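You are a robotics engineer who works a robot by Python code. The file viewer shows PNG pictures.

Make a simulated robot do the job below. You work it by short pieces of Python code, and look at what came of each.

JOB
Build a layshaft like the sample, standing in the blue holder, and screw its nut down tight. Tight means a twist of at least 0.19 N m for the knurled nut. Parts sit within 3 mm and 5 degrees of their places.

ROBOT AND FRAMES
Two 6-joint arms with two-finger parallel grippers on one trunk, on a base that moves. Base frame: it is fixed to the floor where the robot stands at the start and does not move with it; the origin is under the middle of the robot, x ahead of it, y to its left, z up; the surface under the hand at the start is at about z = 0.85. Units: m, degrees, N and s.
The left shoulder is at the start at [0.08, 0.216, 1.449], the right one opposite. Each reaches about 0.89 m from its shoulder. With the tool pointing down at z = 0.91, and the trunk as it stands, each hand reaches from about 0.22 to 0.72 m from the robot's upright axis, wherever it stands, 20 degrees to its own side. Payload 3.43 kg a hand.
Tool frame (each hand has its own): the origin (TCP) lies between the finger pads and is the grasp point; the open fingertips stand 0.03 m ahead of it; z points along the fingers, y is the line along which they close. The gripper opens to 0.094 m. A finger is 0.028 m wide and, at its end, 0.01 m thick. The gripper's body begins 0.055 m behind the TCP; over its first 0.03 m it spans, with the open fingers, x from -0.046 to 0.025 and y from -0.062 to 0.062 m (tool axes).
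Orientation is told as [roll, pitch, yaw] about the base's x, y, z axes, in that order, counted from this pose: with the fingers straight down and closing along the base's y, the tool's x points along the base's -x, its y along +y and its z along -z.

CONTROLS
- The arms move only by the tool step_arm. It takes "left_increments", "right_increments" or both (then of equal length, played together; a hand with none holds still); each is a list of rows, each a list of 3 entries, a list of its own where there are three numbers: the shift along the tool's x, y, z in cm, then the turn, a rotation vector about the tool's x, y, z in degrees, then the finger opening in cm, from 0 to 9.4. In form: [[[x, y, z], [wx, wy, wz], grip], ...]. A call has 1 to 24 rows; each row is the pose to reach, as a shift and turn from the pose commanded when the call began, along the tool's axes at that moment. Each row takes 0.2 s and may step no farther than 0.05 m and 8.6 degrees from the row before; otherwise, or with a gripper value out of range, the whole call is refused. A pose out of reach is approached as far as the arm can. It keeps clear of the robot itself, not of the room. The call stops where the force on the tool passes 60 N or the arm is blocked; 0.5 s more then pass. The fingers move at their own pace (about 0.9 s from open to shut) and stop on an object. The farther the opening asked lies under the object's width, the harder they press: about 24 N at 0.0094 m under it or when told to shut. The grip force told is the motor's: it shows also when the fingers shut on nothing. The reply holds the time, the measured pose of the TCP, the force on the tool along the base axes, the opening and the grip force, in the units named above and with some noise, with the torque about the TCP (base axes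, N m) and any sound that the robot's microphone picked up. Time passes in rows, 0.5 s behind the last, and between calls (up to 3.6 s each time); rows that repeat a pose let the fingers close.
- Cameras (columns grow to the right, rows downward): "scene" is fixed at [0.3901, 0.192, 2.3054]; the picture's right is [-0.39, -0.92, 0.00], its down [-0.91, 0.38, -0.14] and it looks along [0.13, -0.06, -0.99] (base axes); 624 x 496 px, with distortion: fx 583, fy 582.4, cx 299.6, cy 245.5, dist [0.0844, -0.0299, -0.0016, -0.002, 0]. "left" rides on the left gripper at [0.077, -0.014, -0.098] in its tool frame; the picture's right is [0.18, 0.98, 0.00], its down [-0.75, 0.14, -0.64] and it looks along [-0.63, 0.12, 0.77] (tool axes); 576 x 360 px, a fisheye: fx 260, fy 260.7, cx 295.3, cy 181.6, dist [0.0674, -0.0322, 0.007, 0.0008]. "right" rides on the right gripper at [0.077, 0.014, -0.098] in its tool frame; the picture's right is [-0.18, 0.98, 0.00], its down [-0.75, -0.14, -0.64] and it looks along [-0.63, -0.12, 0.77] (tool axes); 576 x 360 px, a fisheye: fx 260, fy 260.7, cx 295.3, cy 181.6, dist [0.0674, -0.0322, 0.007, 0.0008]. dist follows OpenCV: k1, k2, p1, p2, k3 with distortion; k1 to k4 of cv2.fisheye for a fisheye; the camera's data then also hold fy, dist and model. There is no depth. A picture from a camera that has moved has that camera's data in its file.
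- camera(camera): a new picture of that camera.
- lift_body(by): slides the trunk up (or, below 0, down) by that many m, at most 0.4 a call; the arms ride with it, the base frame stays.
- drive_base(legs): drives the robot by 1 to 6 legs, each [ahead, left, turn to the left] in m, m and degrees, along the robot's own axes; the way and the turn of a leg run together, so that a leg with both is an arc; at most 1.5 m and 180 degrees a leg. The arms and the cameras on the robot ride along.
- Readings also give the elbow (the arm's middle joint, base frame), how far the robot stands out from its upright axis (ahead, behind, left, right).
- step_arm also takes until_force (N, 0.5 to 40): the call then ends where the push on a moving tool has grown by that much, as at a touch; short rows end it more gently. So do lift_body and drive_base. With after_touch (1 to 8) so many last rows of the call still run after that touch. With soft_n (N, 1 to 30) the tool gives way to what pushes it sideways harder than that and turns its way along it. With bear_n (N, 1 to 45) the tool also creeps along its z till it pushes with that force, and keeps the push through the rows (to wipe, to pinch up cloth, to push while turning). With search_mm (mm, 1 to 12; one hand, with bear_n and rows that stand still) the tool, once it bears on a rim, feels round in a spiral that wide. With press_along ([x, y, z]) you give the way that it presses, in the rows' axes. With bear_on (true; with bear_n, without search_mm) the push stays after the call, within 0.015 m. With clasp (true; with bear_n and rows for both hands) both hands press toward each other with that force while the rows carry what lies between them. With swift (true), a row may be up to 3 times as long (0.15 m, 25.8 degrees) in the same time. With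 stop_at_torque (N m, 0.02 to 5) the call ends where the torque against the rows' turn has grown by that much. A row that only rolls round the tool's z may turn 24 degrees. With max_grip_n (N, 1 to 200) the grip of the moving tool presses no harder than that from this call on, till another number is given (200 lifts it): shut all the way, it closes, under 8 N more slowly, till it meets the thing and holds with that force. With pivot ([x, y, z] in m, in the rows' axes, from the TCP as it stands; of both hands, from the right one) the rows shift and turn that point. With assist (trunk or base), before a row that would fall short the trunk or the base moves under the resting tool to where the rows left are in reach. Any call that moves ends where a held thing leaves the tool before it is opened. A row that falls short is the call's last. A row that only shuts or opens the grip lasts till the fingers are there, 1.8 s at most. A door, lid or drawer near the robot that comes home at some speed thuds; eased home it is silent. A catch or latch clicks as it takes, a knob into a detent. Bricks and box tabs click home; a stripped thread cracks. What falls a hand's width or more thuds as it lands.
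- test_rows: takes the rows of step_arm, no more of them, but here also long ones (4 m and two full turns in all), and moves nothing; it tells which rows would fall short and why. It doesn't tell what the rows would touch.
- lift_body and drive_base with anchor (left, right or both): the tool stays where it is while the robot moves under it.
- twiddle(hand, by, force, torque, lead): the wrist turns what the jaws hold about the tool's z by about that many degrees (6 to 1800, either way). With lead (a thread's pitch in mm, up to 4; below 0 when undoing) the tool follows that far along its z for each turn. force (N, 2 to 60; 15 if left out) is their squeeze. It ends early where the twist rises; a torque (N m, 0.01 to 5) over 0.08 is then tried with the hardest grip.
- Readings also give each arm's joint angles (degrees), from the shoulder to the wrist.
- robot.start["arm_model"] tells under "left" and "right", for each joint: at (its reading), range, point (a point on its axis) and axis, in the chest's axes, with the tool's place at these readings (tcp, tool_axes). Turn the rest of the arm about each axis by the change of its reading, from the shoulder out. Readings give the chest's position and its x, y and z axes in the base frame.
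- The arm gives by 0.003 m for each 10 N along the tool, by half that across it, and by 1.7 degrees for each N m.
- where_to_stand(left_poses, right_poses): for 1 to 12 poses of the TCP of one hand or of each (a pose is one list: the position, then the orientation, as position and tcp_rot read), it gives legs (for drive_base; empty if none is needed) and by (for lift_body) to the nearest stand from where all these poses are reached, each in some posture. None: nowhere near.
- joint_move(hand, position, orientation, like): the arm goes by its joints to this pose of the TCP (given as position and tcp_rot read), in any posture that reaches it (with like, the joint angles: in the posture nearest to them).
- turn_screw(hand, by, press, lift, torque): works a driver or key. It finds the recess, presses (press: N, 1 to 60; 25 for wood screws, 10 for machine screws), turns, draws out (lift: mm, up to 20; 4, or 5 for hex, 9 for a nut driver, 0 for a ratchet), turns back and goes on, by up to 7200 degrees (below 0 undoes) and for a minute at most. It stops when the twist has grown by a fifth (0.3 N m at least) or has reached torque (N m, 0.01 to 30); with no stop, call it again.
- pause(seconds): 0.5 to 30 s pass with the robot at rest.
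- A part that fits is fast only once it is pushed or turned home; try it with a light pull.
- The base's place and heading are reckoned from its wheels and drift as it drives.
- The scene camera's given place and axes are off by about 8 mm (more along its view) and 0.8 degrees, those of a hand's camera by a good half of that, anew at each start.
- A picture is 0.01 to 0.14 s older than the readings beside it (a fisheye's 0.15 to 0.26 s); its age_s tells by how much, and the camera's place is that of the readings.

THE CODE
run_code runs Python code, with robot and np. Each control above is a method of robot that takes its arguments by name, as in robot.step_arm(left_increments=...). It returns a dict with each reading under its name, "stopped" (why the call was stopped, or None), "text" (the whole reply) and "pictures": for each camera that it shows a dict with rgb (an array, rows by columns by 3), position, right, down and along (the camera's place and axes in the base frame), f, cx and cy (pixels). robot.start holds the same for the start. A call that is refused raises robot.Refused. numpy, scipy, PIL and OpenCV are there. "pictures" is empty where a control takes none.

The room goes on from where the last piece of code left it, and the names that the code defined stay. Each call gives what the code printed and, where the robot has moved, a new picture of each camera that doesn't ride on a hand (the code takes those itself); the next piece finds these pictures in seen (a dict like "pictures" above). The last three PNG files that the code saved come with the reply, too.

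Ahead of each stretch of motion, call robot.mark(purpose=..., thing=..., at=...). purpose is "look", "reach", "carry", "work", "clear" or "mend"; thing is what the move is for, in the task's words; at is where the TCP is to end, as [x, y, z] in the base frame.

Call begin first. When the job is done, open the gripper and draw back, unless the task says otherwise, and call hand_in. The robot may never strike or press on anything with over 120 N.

Request:
begin()

```text
The code runs in /workdir/runs/start0.
clock: 0.0
left_position: [0.472, 0.3374, 0.9978]
left_tcp_rot: [0.2, -0.2, 0.0]
left_contact_force: [-0.5, -0.2, 0.8]
left_wrist_torque: [-0.03, -0.01, 0.0]
left_opening: 0.0941
left_finger_force: 0.0
left_joint angles: [17.4, 11.3, 0.0, 104.1, 0.0, -115.2, -17.4]
left_elbow: [0.183, 0.2497, 1.1028]
right_position: [0.6245, -0.0798, 1.0789]
right_tcp_rot: [0.0, 0.0, 0.1]
right_contact_force: [-1.2, 0.6, -0.4]
right_wrist_torque: [0.01, 0.01, 0.0]
right_opening: 0.0942
right_finger_force: 0.1
right_joint angles: [-14.0, 38.8, 0.0, 75.2, 0.0, -114.0, 14.0]
right_elbow: [0.3246, -0.1563, 1.1919]
trunk travel left (down, up): [-0.78, 0.06]
robot x, y, heading: [-0.0014, 0.0001, -0.3]
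stands out: [0.672, 0.332, 0.401, 0.304]
chest position: [0.0006, -0.0003, 1.4489]
chest axes: [[1.0, 0.0, -0.0003], [0.0, 1.0, -0.0001], [0.0003, 0.0001, 1.0]]
at 0 s; pictures: scene
```

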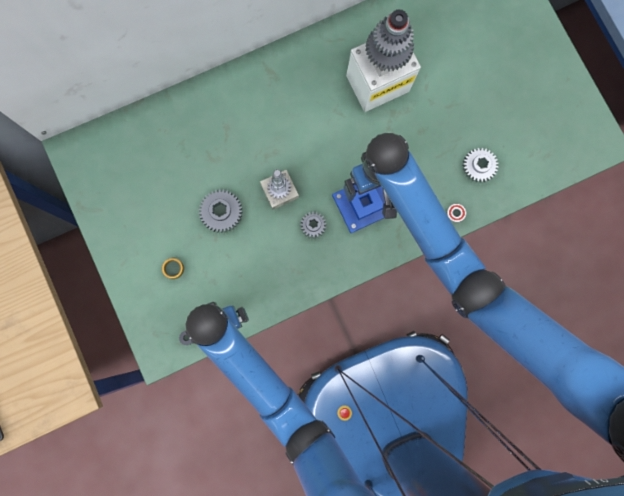

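```python
from PIL import Image
import cv2, json
print(robot.start.keys())
print(robot.start['arm_model'])
P={}
for c in ['scene','left','right']:
    r=robot.camera(camera=c)
    p=r['pictures'][c]; P[c]=p
    print(c,{k:v for k,v in p.items() if k!='rgb'})
    im=Image.fromarray(p['rgb']); im=im.resize((im.width*2,im.height*2),Image.LANCZOS); im.save(f'{c}.png')
print(r['text'])
```

```text
dict_keys(['stopped', 'text', 'clock', 'left_position', 'left_tcp_rot', 'left_contact_force', 'left_wrist_torque', 'left_opening', 'left_finger_force', 'left_joint angles', 'left_elbow', 'right_position', 'right_tcp_rot', 'right_contact_force', 'right_wrist_torque', 'right_opening', 'right_finger_force', 'right_joint angles', 'right_elbow', 'trunk travel left (down, up)', 'robot x, y, heading', 'stands out', 'chest position', 'chest axes', 'pictures', 'arm_model'])
{'left': {'at': [17.4, 11.33, 0.0, 104.07, 0.0, -115.17, -17.4], 'range': [[-107.0, 107.0], [-66.0, 124.0], [0.0, 0.0], [2.0, 147.0], [-164.0, 164.0], [-115.0, 115.0], [-172.0, 172.0]], 'point': [[0.0796, 0.2155, 0.1021], [0.0796, 0.2155, 0.0002], [0.1, 0.2219, -0.1064], [0.1823, 0.2477, -0.3478], [0.2851, 0.2799, -0.3376], [0.4712, 0.3383, -0.245], [0.4715, 0.3384, -0.315]], 'axis': [[-0.0003, -0.0001, 1.0], [0.2991, -0.9542, 0.0], [0.0, 0.0, 0.0], [0.2991, -0.9542, 0.0], [-0.8619, -0.2702, -0.4292], [0.2991, -0.9542, 0.0], [-0.0041, -0.0013, 1.0]], 'slides': [False, False, False, False, False, False, False], 'tcp': [0.472, 0.3385, -0.45], 'tool_axes': [[-1.0, -0.0001, -0.0041], [-0.0001, 1.0, 0.0013], [0.0041, 0.0013, -1.0]]}, 'right': {'at': [-13.96, 38.81, 0.0, 75.16, 0.0, -113.97, 13.95], 'range': [[-107.0, 107.0], [-66.0, 124.0], [0.0, 0.0], [2.0, 147.0], [-164.0, 164.0], [-115.0, 115.0], [-172.0, 172.0]], 'point':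 [[0.0796, -0.2157, 0.1021], [0.0796, -0.2157, 0.0002], [0.1458, -0.1993, -0.0845], [0.3281, -0.1539, -0.2589], [0.4328, -0.1279, -0.2514], [0.6243, -0.0803, -0.1637], [0.6243, -0.0803, -0.2337]], 'axis': [[0.0003, 0.0001, -1.0], [0.2412, -0.9705, 0.0], [0.0, 0.0, 0.0], [0.2412, -0.9705, 0.0], [0.8867, 0.2204, 0.4065], [0.2412, -0.9705, 0.0001], [0.0003, 0.0, -1.0]], 'slides': [False, False, False, False, False, False, False], 'tcp': [0.6244, -0.0803, -0.3687], 'tool_axes': [[-1.0, 0.0, -0.0003], [0.0, 1.0, 0.0], [0.0003, 0.0, -1.0]]}}
scene {'position': array([0.3901, 0.192 , 2.3054]), 'right': array([-0.3867, -0.9222,  0.    ]), 'down': array([-0.9128,  0.3828, -0.1425]), 'along': array([ 0.1315, -0.0551, -0.9898]), 'f': 583.0, 'cx': 299.6, 'cy': 245.5, 'fy': 582.4, 'dist': array([ 0.0844, -0.0299, -0.0016, -0.002 ,  0.    ]), 'model': 'radial', 'age_s': 0.091}
left {'position': array([0.3955, 0.3248, 1.0958]), 'right': array([-1.834e-01,  9.830e-01,  4.000e-04]), 'down': array([0.7525, 0.1401, 0.6436]), 'along': array([ 0.6326,  0.1183, -0.7654]), 'f': 260.0, 'cx': 295.3, 'cy': 181.6, 'fy': 260.7, 'dist': array([ 0.0674, -0.0322,  0.007 ,  0.0008]), 'model': 'fisheye', 'age_s': 0.184}
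right {'position': array([ 0.5475, -0.067 ,  1.1771]), 'right': array([1.839e-01, 9.829e-01, 7.000e-04]), 'down': array([ 0.7533, -0.1413,  0.6423]), 'along': array([ 0.6315, -0.1176, -0.7664]), 'f': 260.0, 'cx': 295.3, 'cy': 181.6, 'fy': 260.7, 'dist': array([ 0.0674, -0.0322,  0.007 ,  0.0008]), 'model': 'fisheye', 'age_s': 0.182}
taken
at 0 s; pictures: scene.png, left.png, right.png
```

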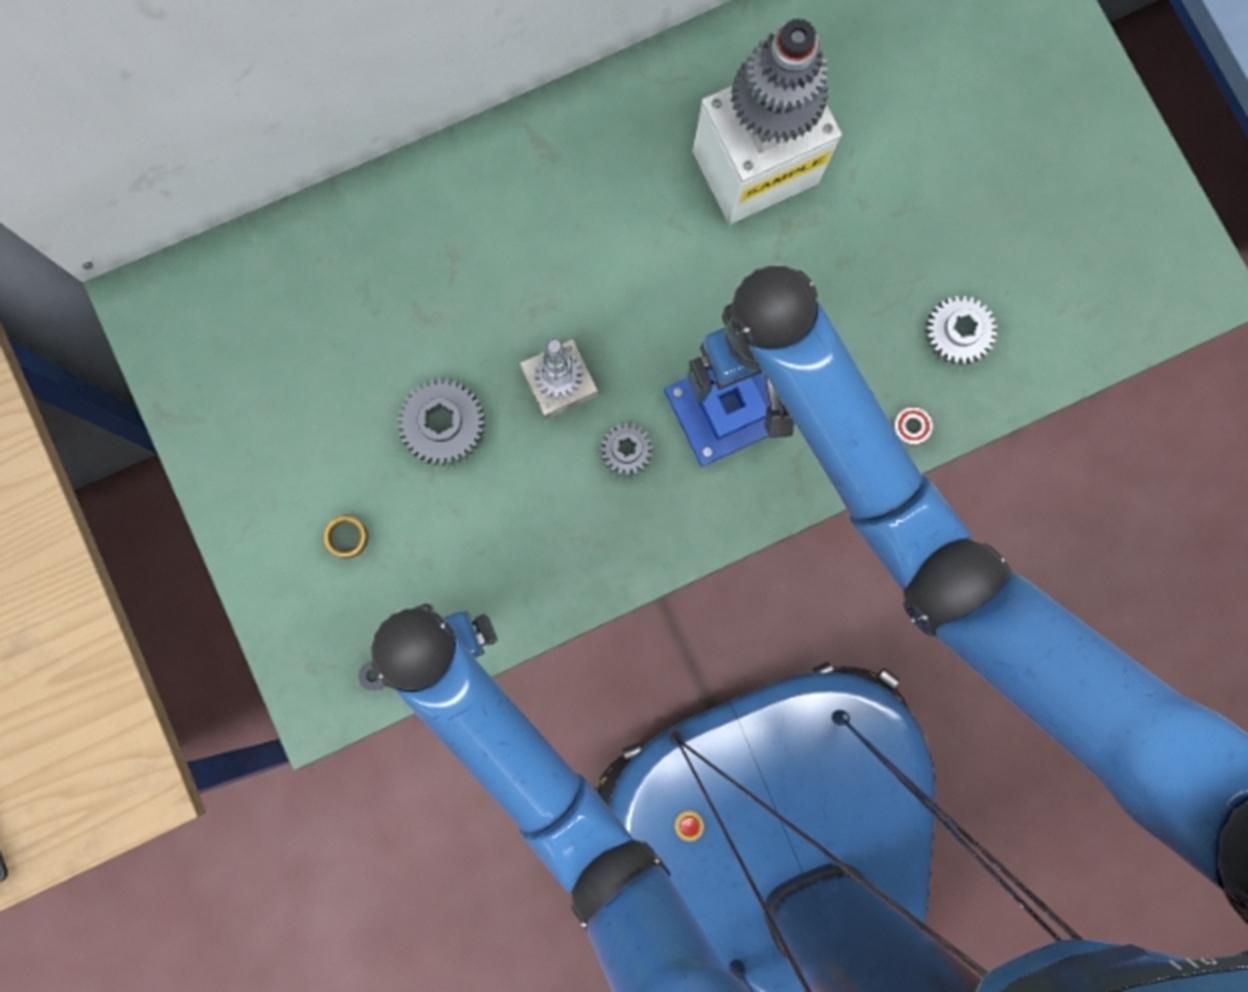

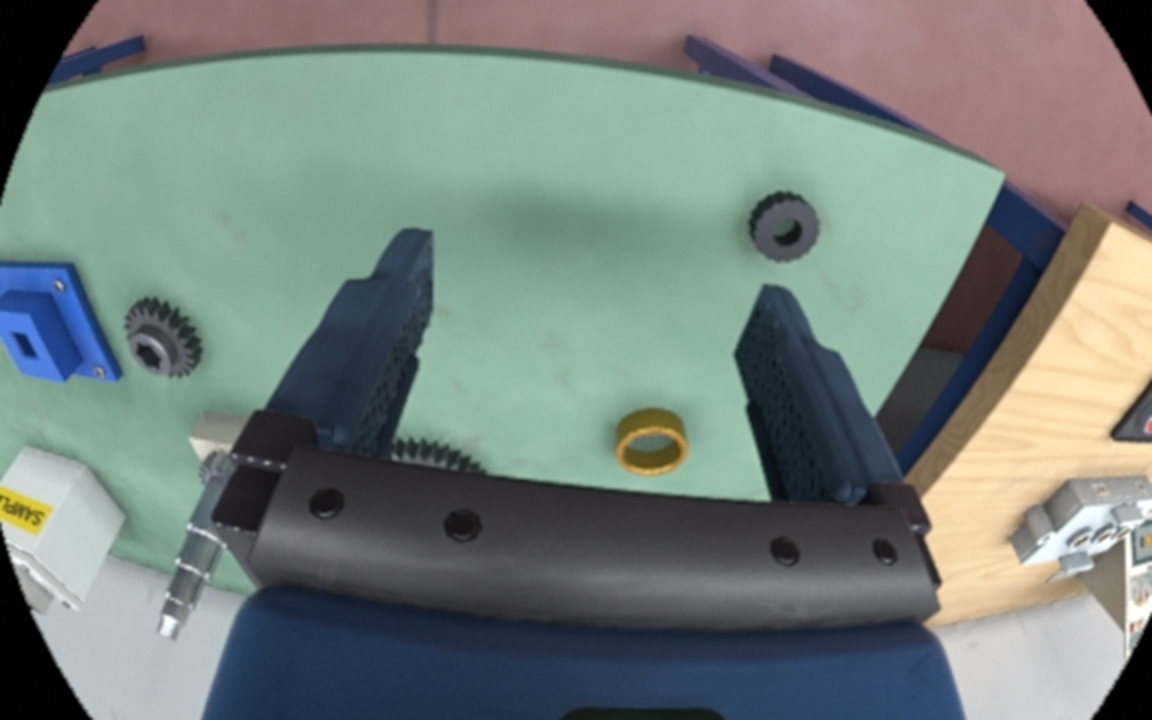

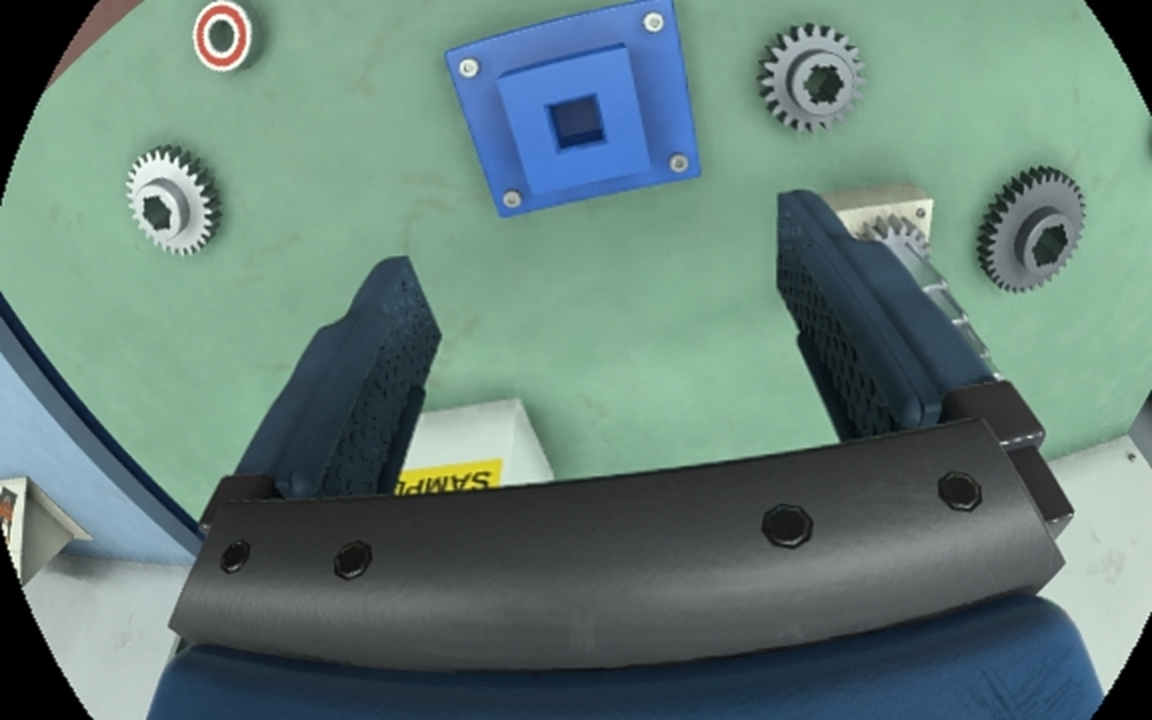

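```python
def crop(p,x0,y0,x1,y1,s,name):
    im=Image.fromarray(p['rgb'] if isinstance(p,dict) else p).crop((x0,y0,x1,y1)); im=im.resize((im.width*s,im.height*s),Image.BICUBIC); im.save(name)
def avg(c,n=8):
    acc=0
    for i in range(n):
        p=robot.camera(camera=c)['pictures'][c]; acc=acc+p['rgb'].astype(float)
    p=dict(p); p['rgb']=(acc/n).round().astype(np.uint8); return p
S0=avg('scene',12); L0=avg('left',6); R0=avg('right',6)
crop(S0,335,0,435,115,9,'a.png')
crop(S0,150,150,400,290,5,'b.png')
crop(L0,0,110,140,330,5,'c.png')
print(robot.camera(camera='scene')['text'])
```

```text
taken
at 0 s; pictures: a.png, b.png, c.png
```

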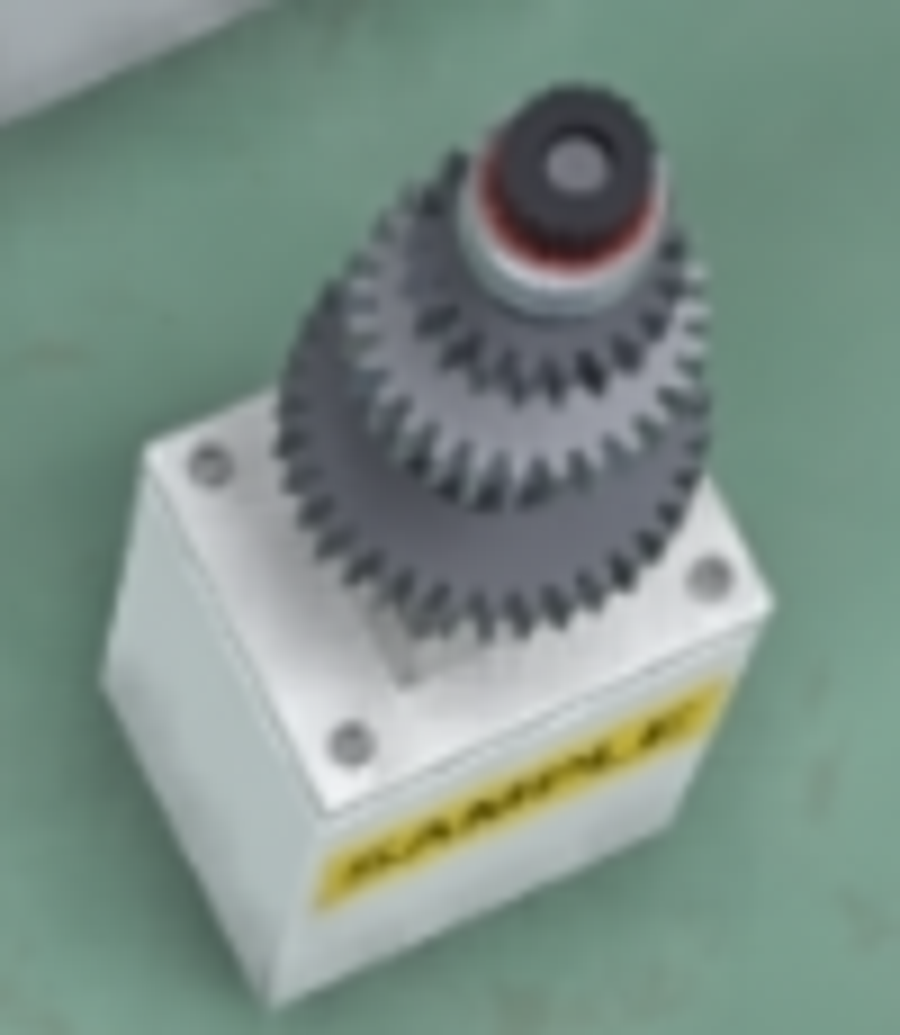

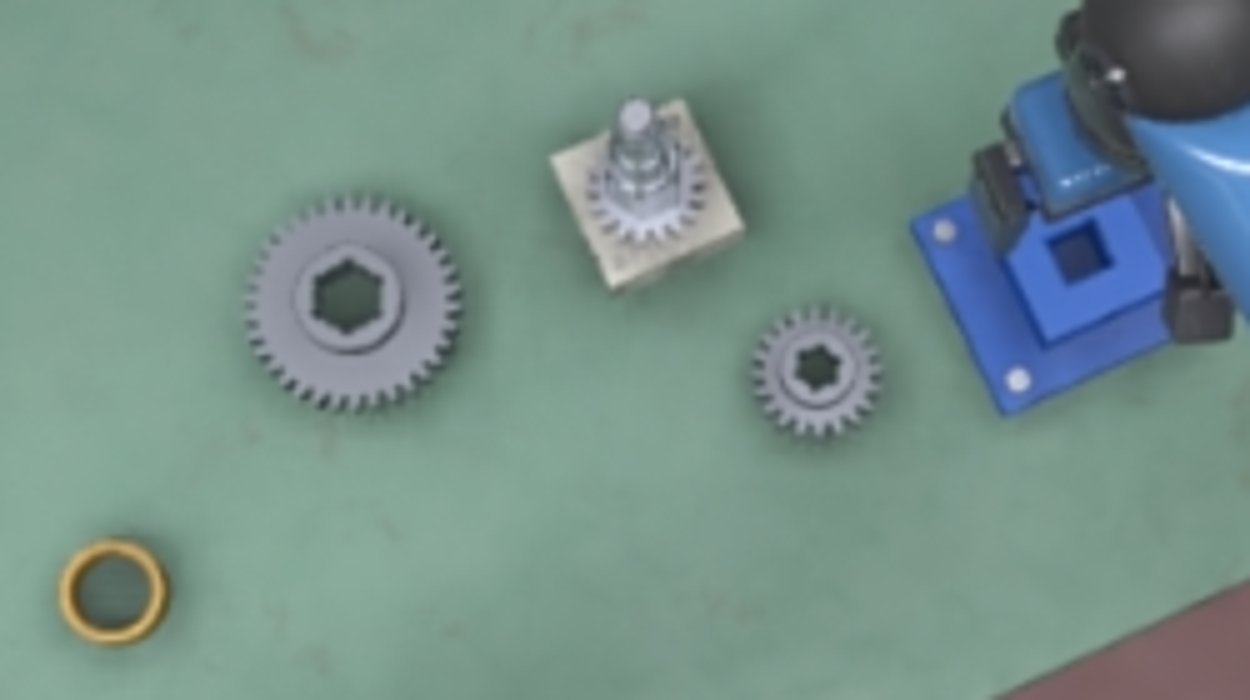

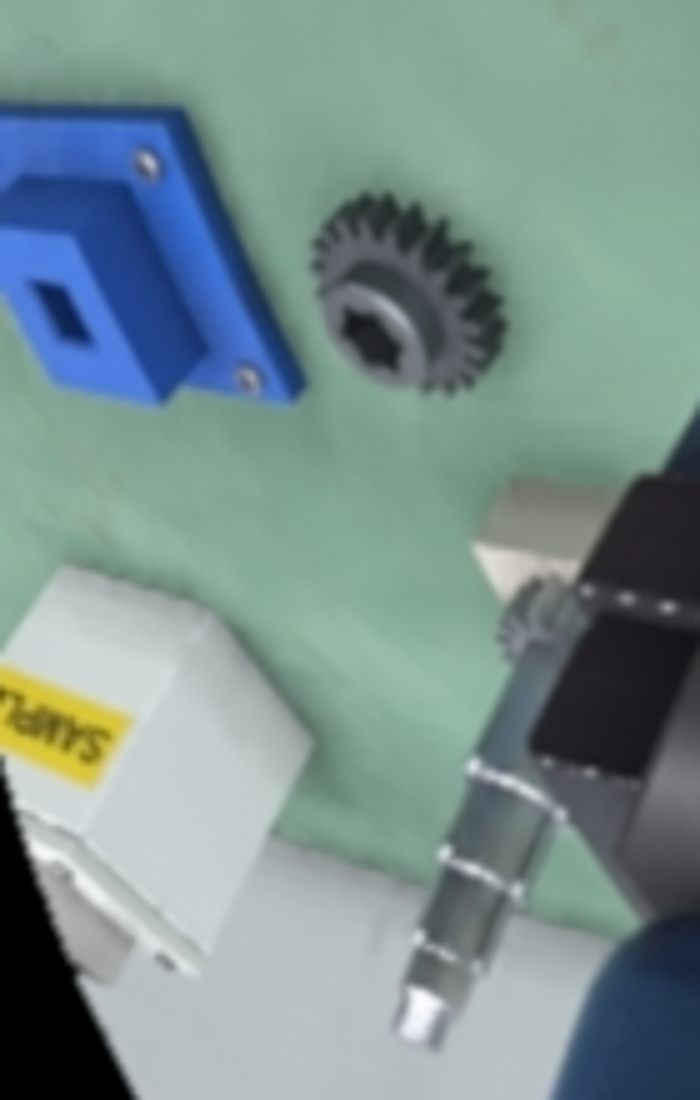

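```python
from scipy.spatial.transform import Rotation as Rot
from scipy.optimize import least_squares
np.set_printoptions(precision=4,suppress=True,linewidth=160)
def Kmat(p): return np.array([[p['f'],0,p['cx']],[0,p['fy'],p['cy']],[0,0,1.]])
def Rc(p): return np.stack([p['right'],p['down'],p['along']],1)
def ray(p,uv):
    uv=np.array(uv,float).reshape(-1,1,2)
    if p['model']=='fisheye': n=cv2.fisheye.undistortPoints(uv,Kmat(p),np.array(p['dist'],float)).reshape(-1,2)
    else: n=cv2.undistortPoints(uv,Kmat(p),np.array(p['dist'],float)).reshape(-1,2)
    d=np.c_[n,np.ones(len(n))]@Rc(p).T
    return d/np.linalg.norm(d,axis=1,keepdims=True)
def onz(p,uv,z):
    d=ray(p,uv); t=(z-p['position'][2])/d[:,2]
    return (p['position']+d*t[:,None]).squeeze()
def proj(p,X):
    X=np.array(X,float).reshape(-1,3); c=(X-p['position'])@Rc(p)
    if p['model']=='fisheye':
        r=np.hypot(c[:,0],c[:,1]); th=np.arctan2(r,c[:,2]); k=p['dist']
        td=th*(1+k[0]*th**2+k[1]*th**4+k[2]*th**6+k[3]*th**8)
        s=td/np.maximum(r,1e-12)
        return np.c_[p['f']*c[:,0]*s+p['cx'],p['fy']*c[:,1]*s+p['cy']]
    return cv2.projectPoints(c,np.zeros(3),np.zeros(3),Kmat(p),np.array(p['dist'],float))[0].reshape(-1,2)
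def tri(obs):
    A=np.zeros((3,3));b=np.zeros(3)
    for p,uv in obs:
        d=ray(p,uv)[0]; M=np.eye(3)-np.outer(d,d); A+=M; b+=M@p['position']
    X=np.linalg.solve(A,b)
    return X,[ (proj(p,X)[0]-np.array(uv)).round(1) for p,uv in obs]
def c2(u,v): return (u/2-0.25,v/2-0.25)
for n,uv,z in [('big',(439,418),.88),('small',(627,447),.88),('mid',(965,327),.88),('bearing',(913,425),.865),('spacer',(345,536),.865),('nut',(372,677),.865),('holder',(731,401),.89),('shafttop',(554,346),1.03),('stand',(559,377),.88),('sampletop',(798,36),1.17),('samplebase',(731,223),.85)]:
    print(n,onz(S0,c2(*uv),z))
print('holder',tri([(S0,c2(731,401)),(R0,c2(575,122)),(L0,c2(24,345))]))
print('small',tri([(S0,c2(627,447)),(R0,c2(822,84)),(L0,c2(149,356))]))
print('small RL',tri([(R0,c2(822,84)),(L0,c2(149,356))]))
print('holder RL',tri([(R0,c2(575,122)),(L0,c2(24,345))]))
print('big',tri([(S0,c2(439,418)),(R0,c2(1049,245))]))
print('mid',tri([(S0,c2(965,327)),(R0,c2(157,212))]))
print('bearing',tri([(S0,c2(913,425)),(R0,c2(222,35))]))
print('spacer',tri([(S0,c2(345,536)),(L0,c2(652,450))]))
print('nut',tri([(S0,c2(372,677)),(L0,c2(787,232))]))
print('shaft top',tri([(S0,c2(554,346)),(L0,c2(168,635))]))
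print('ped corner',tri([(S0,(335+332/9-.5,812/9-.5)),(L0,(70/5-.5,110+865/5-.5))]))
```

```text
big [0.7419 0.2611 0.88  ]
small [0.6179 0.0598 0.88  ]
mid [ 0.5943 -0.389   0.88  ]
bearing [ 0.5072 -0.2825  0.865 ]
spacer [0.6517 0.4234 0.865 ]
nut [0.4782 0.4546 0.865 ]
holder [ 0.6197 -0.0806  0.89  ]
shafttop [0.7317 0.1044 1.03  ]
stand [0.7327 0.1036 0.88  ]
sampletop [ 0.8979 -0.2421  1.17  ]
samplebase [ 0.8421 -0.1823  0.85  ]
holder (array([ 0.6211, -0.0833,  0.8883]), [array([ 0.6, -0.8]), array([5.6, 4.2]), array([-2. , -4.2])])
small (array([0.6187, 0.0592, 0.8767]), [array([ 0.1, -0.2]), array([2.7, 3.8]), array([-1.4, -3.8])])
small RL (array([0.6188, 0.0589, 0.8767]), [array([2.5, 4. ]), array([-1.5, -3.7])])
holder RL (array([ 0.6224, -0.0855,  0.8874]), [array([3.9, 5.4]), array([-2.1, -4.1])])
big (array([0.7395, 0.2616, 0.8826]), [array([0. , 0.7]), array([-0.4,  1.1])])
mid (array([ 0.5904, -0.3827,  0.8951]), [array([0.2, 0.6]), array([0.4, 1.1])])
bearing (array([ 0.505 , -0.2745,  0.8889]), [array([-0. ,  0.1]), array([-0.1,  0.3])])
spacer (array([0.6524, 0.4192, 0.8661]), [array([ 1.4, -1. ]), array([3. , 0.1])])
nut (array([0.4835, 0.4519, 0.8537]), [array([ 1.1, -2.6]), array([ 5.6, -2.7])])
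shaft top (array([0.7348, 0.1049, 1.0215]), [array([-0.6, -0.2]), array([-0.8, -0.5])])
ped corner (array([ 0.8465, -0.1768,  0.9886]), [array([-2.4, -1.2]), array([-2.3, -1.9])])
at 0 s; pictures: none, as the robot has not moved
```

```python
def onaxis(p,uv,xy):
    d=ray(p,uv)[0]; o=p['position']; t=((np.array(xy)-o[:2])@d[:2])/(d[:2]@d[:2]); X=o+t*d
    n=np.array([-d[1],d[0]])/np.hypot(d[0],d[1])
    return X[2], (X[:2]-xy)@n
for n,a,b in [('top',(395,1035),(440,1050)),('thr',(400,985),(465,1008)),('s3',(415,937),(485,970)),('s2',(440,852),(524,893)),('s1',(468,763),(567,817)),('pin',(497,640),(545,640))]:
    r=[onaxis(L0,(q[0]/5-.4,110+q[1]/5-.4),np.array([.734,.104])) for q in (a,b)]
    print(n,np.array(r).ravel(),abs(r[0][1]-r[1][1]))
for n,c,e,z in [('big',(353,303),(463,303),.865),('bighub',(349,297),(403,297),.88),('small',(817,372),(883,372),.865),('smallhub',(817,368),(853,368),.88),('spacer',(113,592),(168,592),.865),('spin',(113,592),(154,592),.865)]:
    A=onz(S0,(150+c[0]/5-.4,150+c[1]/5-.4),z);B=onz(S0,(150+e[0]/5-.4,150+e[1]/5-.4),z);print(n,A,2*np.linalg.norm(A-B))
print('stand',onz(S0,[(150+u/5-.4,150+v/5-.4) for u,v in [(551,158),(683,99),(745,227),(613,288)]],.885))
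print('table',onz(S0,[c2(295,768),c2(88,283),c2(1240,325)],.85))
AM=robot.start['arm_model']
def fk(h,q,chest):
    m=AM[h]; R=np.eye(3); t=np.zeros(3); pts=[]
    for i in range(7):
        a=np.array(m['axis'][i]); pnt=np.array(m['point'][i]); pts.append(R@pnt+t+chest)
        if np.linalg.norm(a)<.5: continue
        Ri=Rot.from_rotvec(a/np.linalg.norm(a)*np.radians(q[i]-m['at'][i])).as_matrix()
        t=t+R@(pnt-Ri@pnt); R=R@Ri
    return R@np.array(m['tcp'])+t+chest, R@np.array(m['tool_axes']).T, np.array(pts)
R_0=np.diag([-1.,1,-1])
def Rt(rpy): return Rot.from_euler('xyz',rpy,degrees=True).as_matrix()@R_0
def rpy(R): return Rot.from_matrix(R@R_0.T).as_euler('xyz',degrees=True)
def ik(h,pos,R,chest,q0=None):
    m=AM[h]; idx=[0,1,3,4,5,6]; rg=np.array(m['range'])[idx]
    q0=np.array(m['at'] if q0 is None else q0,float)
    def f(x):
        q=np.zeros(7); q[idx]=x; p,Rr,_=fk(h,q,chest)
        return np.r_[(p-pos)*1000,np.degrees(Rot.from_matrix(Rr@R.T).as_rotvec())*3]
    s=least_squares(f,np.clip(q0[idx],rg[:,0]+.1,rg[:,1]-.1),bounds=(rg[:,0],rg[:,1]))
    q=np.zeros(7); q[idx]=s.x
    return q.round(1), round(float(np.linalg.norm(s.fun)),1)
ch=np.array(robot.start['chest position'])
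print(fk('right',robot.start['right_joint angles'],ch)[:2])
for dx,dz in [(0,0),(0,.06),(.1,0),(.1,.06)]:
    print('base',dx,dz)
    c=ch+[dx,0,dz]
    for n,h,p,o in [('shaftR','right',[.733,.104,1.0],[0,0,20]),('shaftL','left',[.733,.104,1.0],[0,0,0]),('bigL','left',[.742,.261,.885],[0,0,0]),('bigLt','left',[.742,.261,.885],[0,-30,0]),('holdL','left',[.62,-.082,1.08],[0,0,-20]),('holdLlow','left',[.62,-.082,.98],[0,0,-20]),('holdR','right',[.62,-.082,1.08],[0,0,0]),('mid','right',[.594,-.389,.885],[0,0,0]),('smallR','right',[.618,.06,.885],[0,0,0]),('spacer','left',[.652,.42,.885],[0,0,0]),('nut','left',[.48,.454,.885],[0,0,0])]:
        print('  ',n,*ik(h,np.array(p),Rt(o),c))
```

```text
top [ 1.0242 -0.0043  1.0223  0.0085] 0.012809460960281412
thr [ 1.0108 -0.0081  1.0082  0.0108] 0.018904178224067168
s3 [ 0.9965 -0.0095  0.9956  0.0121] 0.02154449025997837
s2 [ 0.9706 -0.0129  0.9696  0.014 ] 0.026850753700138785
s1 [ 0.9422 -0.0167  0.9421  0.0168] 0.03351692121771438
pin [ 0.9025 -0.0264  0.8933 -0.0131] 0.013214126399635281
big [0.7412 0.261  0.865 ] 0.11019938138917723
bighub [0.7411 0.261  0.88  ] 0.053507478685967926
small [0.6188 0.0597 0.865 ] 0.06624083059738954
smallhub [0.6182 0.0603 0.88  ] 0.035762765000296536
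spacer [0.6512 0.4237 0.865 ] 0.05390273964858037
spin [0.6512 0.4237 0.865 ] 0.04017161299026795
stand [[0.7669 0.1417 0.885 ]
 [0.7694 0.0693 0.885 ]
 [0.697  0.066  0.885 ]
 [0.6938 0.1385 0.885 ]]
table [[ 0.4139  0.5807  0.85  ]
 [ 1.0808  0.6061  0.85  ]
 [ 0.4661 -0.7155  0.85  ]]
(array([ 0.6248, -0.0802,  1.0803]), array([[-1.    ,  0.0002,  0.0003],
       [ 0.0002,  1.    ,  0.    ],
       [-0.0003,  0.    , -1.    ]]))
base 0 0
   shaftR [-26.1  64.    0.   12.5   0.  -63.2   6.1] 56.6
   shaftL [ -9.7  63.5   0.   12.5   0.  -72.4   9.7] 14.6
   bigL [  4.   53.9   0.   12.5   0.  -55.3  -4. ] 50.4
   bigLt [  4.7  44.9   0.   22.4   3.8 -37.5  -7.1] 0.0
   holdL [ -28.8   49.4    0.    55.     0.  -104.4    8.8] 0.0
   holdLlow [-28.8  50.3   0.   35.4   0.  -85.7   8.8] 0.0
   holdR [ -13.9   37.9    0.    76.7    0.  -114.7   13.9] 0.0
   mid [ 18.6  33.7   0.   48.7  -0.  -82.5 -18.6] 0.0
   smallR [-27.2  52.9   0.   12.5   0.  -62.3  27.2] 13.5
   spacer [ 19.7  53.    0.   12.5  -0.  -61.9 -19.7] 15.3
   nut [ 30.8  18.    0.   74.1  -0.  -92.  -30.9] 0.0
base 0 0.06
   shaftR [-26.1  59.1   0.   12.5   0.  -55.3   6.1] 73.4
   shaftL [ -9.7  58.5   0.   12.5   0.  -63.7   9.7] 30.9
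   bigL [  4.   49.2   0.   12.5  -0.  -46.5  -4. ] 75.3
   bigLt [  4.5  44.7   0.   12.5   4.7 -24.   -8.1] 30.8
   holdL [-28.8  48.7   0.   45.6   0.  -94.4   8.8] 0.0
   holdLlow [-28.8  56.1   0.   12.5   0.  -66.6   8.8] 8.5
   holdR [ -13.9   35.4    0.    70.2    0.  -105.6   13.9] 0.0
   mid [ 18.6  46.4   0.   12.5  -0.  -58.7 -18.6] 0.9
   smallR [-27.2  47.9   0.   12.5   0.  -52.2  27.2] 38.0
   spacer [ 19.7  48.    0.   12.5  -0.  -51.9 -19.7] 39.8
   nut [ 30.8  20.1   0.   59.9  -0.  -80.  -30.9] 0.0
base 0.1 0
   shaftR [-30.1  61.8   0.   15.5   0.  -77.4  10.1] 0.0
   shaftL [ -11.4   36.4    0.    64.7    0.  -101.2   11.4] 0.0
   bigL [  4.7  40.2   0.   37.1   0.  -77.3  -4.7] 0.0
   bigLt [  5.7  17.8   0.   69.3   3.4 -57.3  -6.8] 0.0
   holdL [ -34.1   32.8    0.    84.8    0.  -115.    14.1] 10.8
   holdLlow [ -34.1   29.9    0.    72.5    0.  -102.3   14.1] 0.0
   holdR [ -16.9   18.6    0.   105.7    0.  -115.    16.9] 33.3
   mid [ 22.7  14.9   0.   78.4  -0.  -93.3 -22.7] 0.0
   smallR [-32.2  28.    0.   58.5   0.  -86.5  32.2] 0.0
   spacer [ 23.5  27.3   0.   59.6  -0.  -86.9 -23.5] 0.0
   nut [ 38.5   4.2   0.   92.4  -0.  -96.6 -38.5] 0.0
base 0.1 0.06
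   shaftR [-30.1  58.2   0.   12.5   0.  -66.8  10.1] 16.1
   shaftL [-11.4  36.7   0.   53.6   0.  -90.3  11.4] 0.0
   bigL [  4.7  47.    0.   12.5   0.  -56.5  -4.7] 13.5
   bigLt [  5.7  21.3   0.   52.8   4.1 -44.3  -7.9] 0.0
   holdL [ -34.1   31.     0.    77.9    0.  -108.9   14.1] 0.0
   holdLlow [-34.1  29.8   0.   61.8   0.  -91.6  14.1] 0.0
   holdR [ -16.9   19.5    0.    96.2    0.  -115.    16.9] 2.4
   mid [ 22.7  16.7   0.   65.   -0.  -81.7 -22.7] 0.0
   smallR [-32.2  32.8   0.   39.    0.  -71.8  32.2] 0.0
   spacer [ 23.5  31.8   0.   40.7  -0.  -72.5 -23.5] 0.0
   nut [ 38.5   5.2   0.   80.4  -0.  -85.6 -38.5] 0.0
at 0 s; pictures: none, as the robot has not moved
```

```python
r=robot.camera(camera='right'); print(r.keys())
ps=[robot.camera(camera='right')['pictures']['right'] for i in range(6)]
for p in ps: print(p['position'],p['along'],p['right'])
print(np.std([p['rgb'].astype(float) for p in ps],axis=0).mean())
from scipy.spatial.transform import Slerp
from scipy.interpolate import PchipInterpolator
ST={h:dict(p=np.array(robot.start[h+'_position']),R=Rt(robot.start[h+'_tcp_rot']),g=9.4) for h in ('left','right')}
LAST=robot.start
def to_rows(h,poses):
    p0,R0_=ST[h]['p'],ST[h]['R']
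    return [[(R0_.T@(p-p0)*100).round(4).tolist(),np.degrees(Rot.from_matrix(R0_.T@R).as_rotvec()).round(4).tolist(),float(round(g,3))] for p,R,g in poses]
def path(h,wps,v=0.035,w=7.0,blend=0.02,n=None,ease=True):
    """wps: (pos,R,grip); returns poses along a corner-rounded, eased path"""
    P=[ST[h]['p']]+[np.array(x[0],float) for x in wps]; Rs=[ST[h]['R']]+[x[1] for x in wps]; G=[ST[h]['g']]+[x[2] for x in wps]
    L=[max(np.linalg.norm(P[i+1]-P[i])/v,np.degrees(Rot.from_matrix(Rs[i].T@Rs[i+1]).magnitude())/w,1e-3) for i in range(len(wps))]
    s=np.r_[0,np.cumsum(L)]; T=s[-1]
    if n is None: n=int(np.ceil(T+(1.5 if ease else 0)))
    n=max(n,1)
    sp=np.ones(n)
    if ease and n>=5: sp[[0,-1]]=.45; sp[[1,-2]]=.8
    elif ease and n>=3: sp[[0,-1]]=.6
    u=np.cumsum(sp)/sp.sum()*T
    sl=Slerp(s,Rot.from_matrix(np.array(Rs))); P=np.array(P); out=[]
    for t in u:
        t=min(t,T); b=min(blend/v,t,T-t); tt=np.clip(t+np.linspace(-b,b,9),0,T)
        p=np.stack([np.interp(tt,s,P[:,k]) for k in range(3)],1).mean(0)
        out.append((p,sl(tt).mean().as_matrix(),float(np.interp(t,s,G))))
    return out
def show(r,hs):
    print('stopped:',r['stopped'],'| clock',r.get('clock'),'| chest',r.get('chest position'))
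    for h in hs: print(h,'p',r[h+'_position'],'rot',r[h+'_tcp_rot'],'F',r[h+'_contact_force'],'T',r[h+'_wrist_torque'],'open',r[h+'_opening'],'grip',r[h+'_finger_force'],'q',r[h+'_joint angles'])
    for k in r:
        if k not in robot.start: print(k,':',r[k])
def go(plans,**kw):
    global LAST
    n=max(len(v) for v in plans.values())
    plans={h:list(v)+[v[-1]]*(n-len(v)) for h,v in plans.items()}
    r=robot.step_arm(**{h+'_increments':to_rows(h,v) for h,v in plans.items()},**kw); LAST=r
    for h,v in plans.items():
        pm=np.array(r[h+'_position'])
        if r['stopped'] or any(k in kw for k in('bear_n','soft_n')) or np.linalg.norm(pm-v[-1][0])>.004:
            ST[h]=dict(p=pm,R=Rt(r[h+'_tcp_rot']),g=v[-1][2]); print('(state from readings)')
        else: ST[h]=dict(p=v[-1][0],R=v[-1][1],g=v[-1][2])
    show(r,plans.keys()); return r
def test(plans):
    n=max(len(v) for v in plans.values())
    plans={h:list(v)+[v[-1]]*(n-len(v)) for h,v in plans.items()}
    print(n,'rows:',robot.test_rows(**{h+'_increments':to_rows(h,v) for h,v in plans.items()})['text'])
pl=path('right',[([.745,-.15,1.115],Rt([0,-60,-15]),9.4)])
test({'right':pl})
print(ik('right',pl[-1][0],pl[-1][1],ch))
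crop(R0,370,0,560,200,5,'a.png');crop(R0,50,0,240,260,4,'b.png');crop(S0,260,160,302,212,20,'c.png')
```

```text
dict_keys(['stopped', 'text', 'taken', 'pictures'])
[ 0.5475 -0.067   1.1771] [ 0.6315 -0.1176 -0.7664] [0.1839 0.9829 0.0007]
[ 0.5475 -0.067   1.1771] [ 0.6315 -0.1176 -0.7664] [0.1839 0.9829 0.0007]
[ 0.5475 -0.067   1.1771] [ 0.6315 -0.1176 -0.7664] [0.1839 0.9829 0.0007]
[ 0.5475 -0.067   1.1771] [ 0.6315 -0.1176 -0.7664] [0.1839 0.9829 0.0007]
[ 0.5475 -0.067   1.1771] [ 0.6315 -0.1176 -0.7664] [0.1839 0.9829 0.0007]
[ 0.5475 -0.067   1.1771] [ 0.6315 -0.1176 -0.7664] [0.1839 0.9829 0.0007]
4.30727988184136
11 rows: every row is in reach
(array([-12.8,  26.6,   0. ,  83.8, -28.8, -57.1,  31.4]), 0.0)
at 0 s; pictures: scene, a.png, b.png, c.png
```

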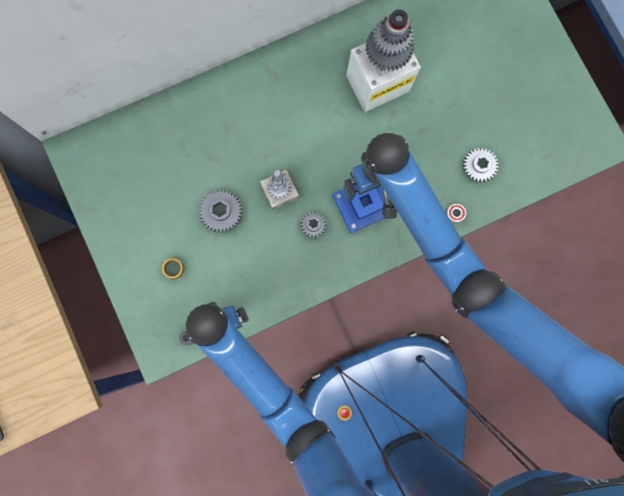

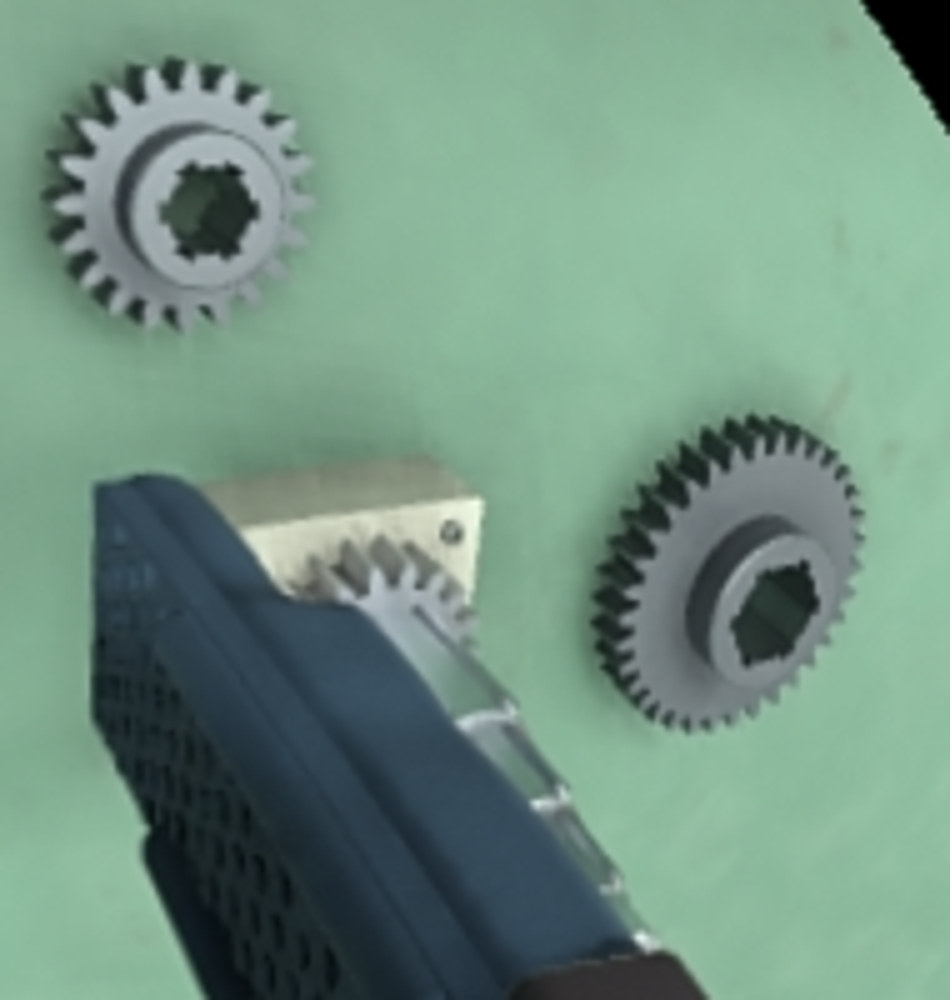

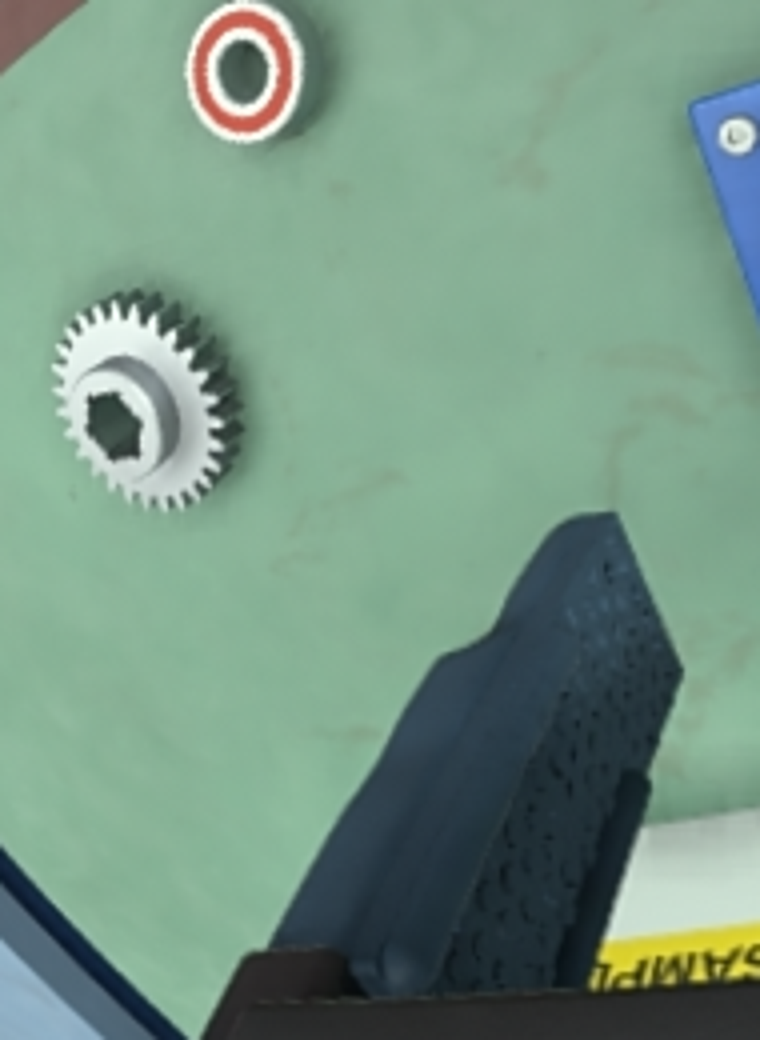

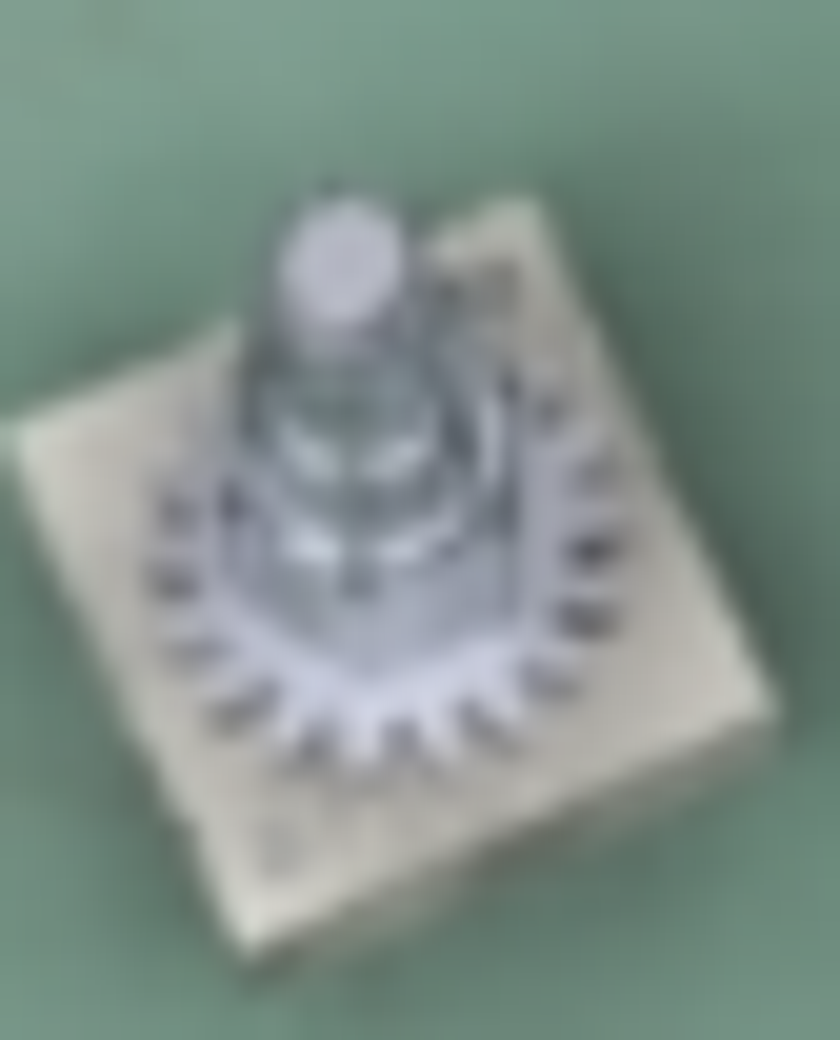

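```python
print(onz(S0,[(335+u/9-.44,v/9-.44) for u,v in [(209,465),(351,743),(709,577)]],.995))
VIEWS={}
def snap(h,name,n=6):
    p=avg(h,n)
    if h!='scene':
        p['tp']=np.array(LAST[h+'_position']); p['tR']=Rt(LAST[h+'_tcp_rot']); p['open']=LAST[h+'_opening']; p['hand']=h; p['cmd']=dict(ST[h])
    VIEWS[name]=p; return p
for h,p,n in (('left',L0,'L0'),('right',R0,'R0')):
    p['tp']=np.array(robot.start[h+'_position']); p['tR']=Rt(robot.start[h+'_tcp_rot']); p['open']=.094; p['hand']=h; p['cmd']=dict(ST[h]); VIEWS[n]=p
VIEWS['S0']=S0
def full(p,name,s=2): crop(p,0,0,p['rgb'].shape[1],p['rgb'].shape[0],s,name)
robot.mark(purpose='look',thing='sample',at=pl[-1][0].tolist())
r=go({'right':pl}); print(r['text'])
R1=snap('right','R1'); S1=snap('scene','S1',12); full(R1,'a.png')
```

```text
[[ 0.9383 -0.1871  0.995 ]
 [ 0.8544 -0.1911  0.995 ]
 [ 0.8591 -0.2949  0.995 ]]
stopped: None | clock 2.7 | chest [0.0006, -0.0004, 1.4489]
right p [0.7462, -0.1502, 1.114] rot [0.5, -60.0, -15.2] F [-0.2, -0.6, -0.9] T [0.0, -0.01, -0.02] open 0.0942 grip 0.1 q [-12.6, 26.7, 0.0, 83.7, -28.3, -56.9, 31.2]
right joints allow a turn about the tool's z of : [140.0, -200.0]
clock: 2.7
left_position: [0.4723, 0.3374, 0.9975]
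left_tcp_rot: [0.2, -0.2, 0.0]
left_contact_force: [-0.7, 0.4, -0.4]
left_wrist_torque: [-0.04, 0.01, -0.01]
left_opening: 0.0941
left_finger_force: 0.0
left_joint angles: [17.4, 11.4, 0.0, 104.0, 0.0, -115.1, -17.4]
left_elbow: [0.183, 0.2497, 1.1028]
right_position: [0.7462, -0.1502, 1.114]
right_tcp_rot: [0.5, -60.0, -15.2]
right_contact_force: [-0.2, -0.6, -0.9]
right_wrist_torque: [0.0, -0.01, -0.02]
right_opening: 0.0942
right_finger_force: 0.1
right_joint angles: [-12.6, 26.7, 0.0, 83.7, -28.3, -56.9, 31.2]
right_elbow: [0.2683, -0.1735, 1.1421]
right joints allow a turn about the tool's z of: [140.0, -200.0]
trunk travel left (down, up): [-0.78, 0.06]
robot x, y, heading: [-0.0014, 0.0001, -0.3]
stands out: [0.792, 0.332, 0.401, 0.304]
chest position: [0.0006, -0.0004, 1.4489]
chest axes: [[1.0, 0.0, -0.0002], [0.0, 1.0, 0.0], [0.0002, 0.0, 1.0]]
at 3 s; pictures: scene, a.png
```

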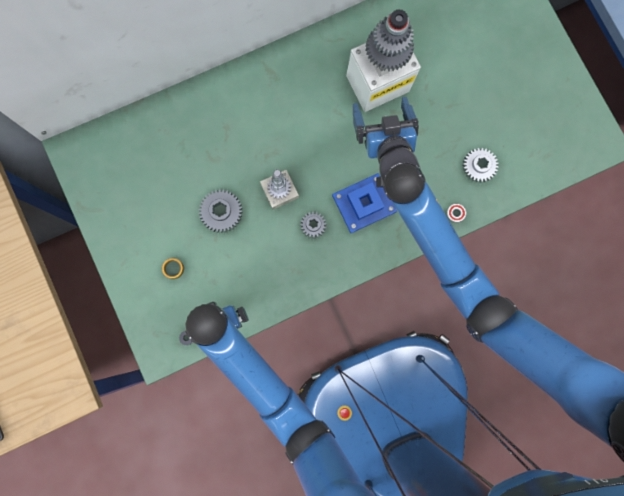

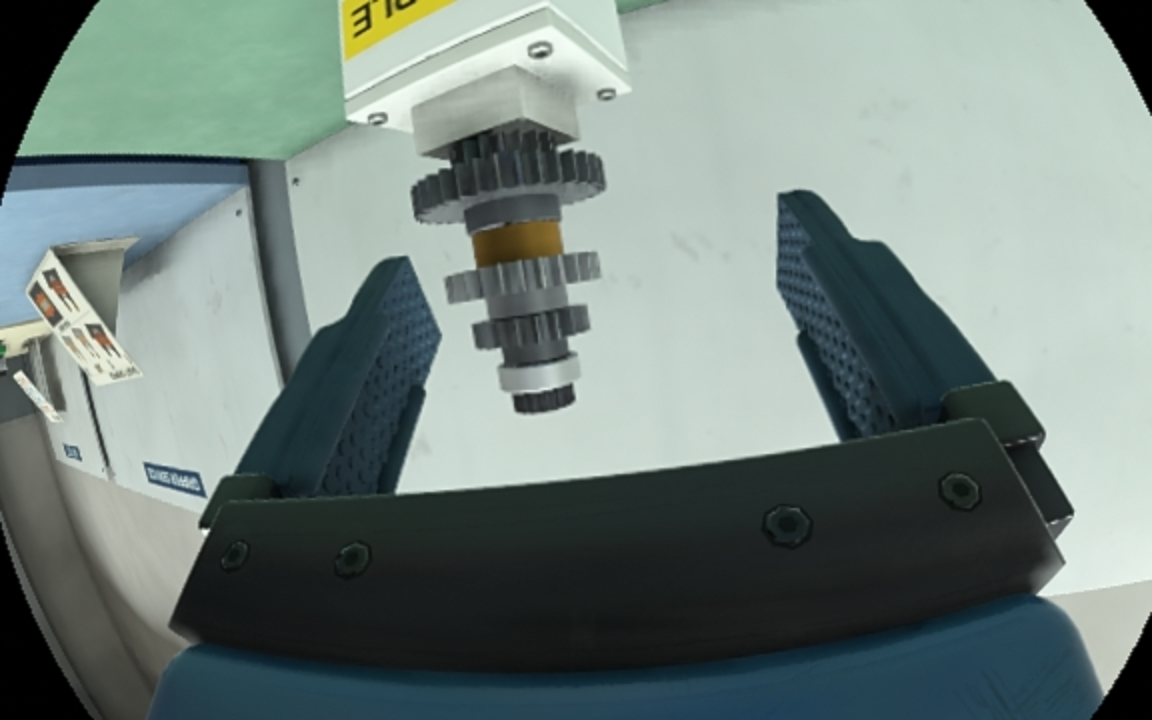

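```python
from PIL import ImageDraw
def rect(p,o,ex,ey,W,H,res):
    """plane picture centred on o; ex -> right, ey -> up"""
    u=(np.arange(W)-W/2)*res; v=(H/2-np.arange(H))*res
    X=np.array(o)+u[None,:,None]*np.array(ex,float)+v[:,None,None]*np.array(ey,float)
    uv=proj(p,X.reshape(-1,3)).reshape(H,W,2).astype(np.float32)
    return cv2.remap(p['rgb'],uv[...,0],uv[...,1],cv2.INTER_CUBIC)
def side(p,xy,z,W=900,H=1100,res=.0002,name='a.png',tick=.01):
    d=np.array(xy)-p['position'][:2]; d/=np.linalg.norm(d); ex=[d[1],-d[0],0]
    im=Image.fromarray(rect(p,[xy[0],xy[1],z],ex,[0,0,1],W,H,res)); dr=ImageDraw.Draw(im)
    for zz in np.arange(.8,1.3,tick):
        y=H/2-(zz-z)/res; dr.line([(0,y),(30,y)],fill='red'); dr.text((32,y-5),f'{zz:.3f}',fill='red'); dr.line([(W/2-6,y),(W/2+6,y)],fill='red')
    for k in range(-10,11):
        x=W/2+k*.01/res; dr.line([(x,0),(x,15)],fill='red');dr.text((x+2,16),str(k*10),fill='red')
    im.save(name); return im
def top(p,c,W=800,H=800,res=.0002,name=None):
    im=Image.fromarray(rect(p,c,[0,-1,0],[1,0,0],W,H,res)); dr=ImageDraw.Draw(im)
    dr.line([(W/2-6,H/2),(W/2+6,H/2)],fill='red'); dr.line([(W/2,H/2-6),(W/2,H/2+6)],fill='red')
    if name: im.save(name)
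    return im
side(R1,[.898,-.241],1.085)
crop(S1,325,165,410,240,12,'b.png'); crop(R0,215,0,360,115,8,'c.png')
print(R1['position'])
```

```text
[ 0.6303 -0.105   1.0978]
at 3 s; pictures: a.png, b.png, c.png
```

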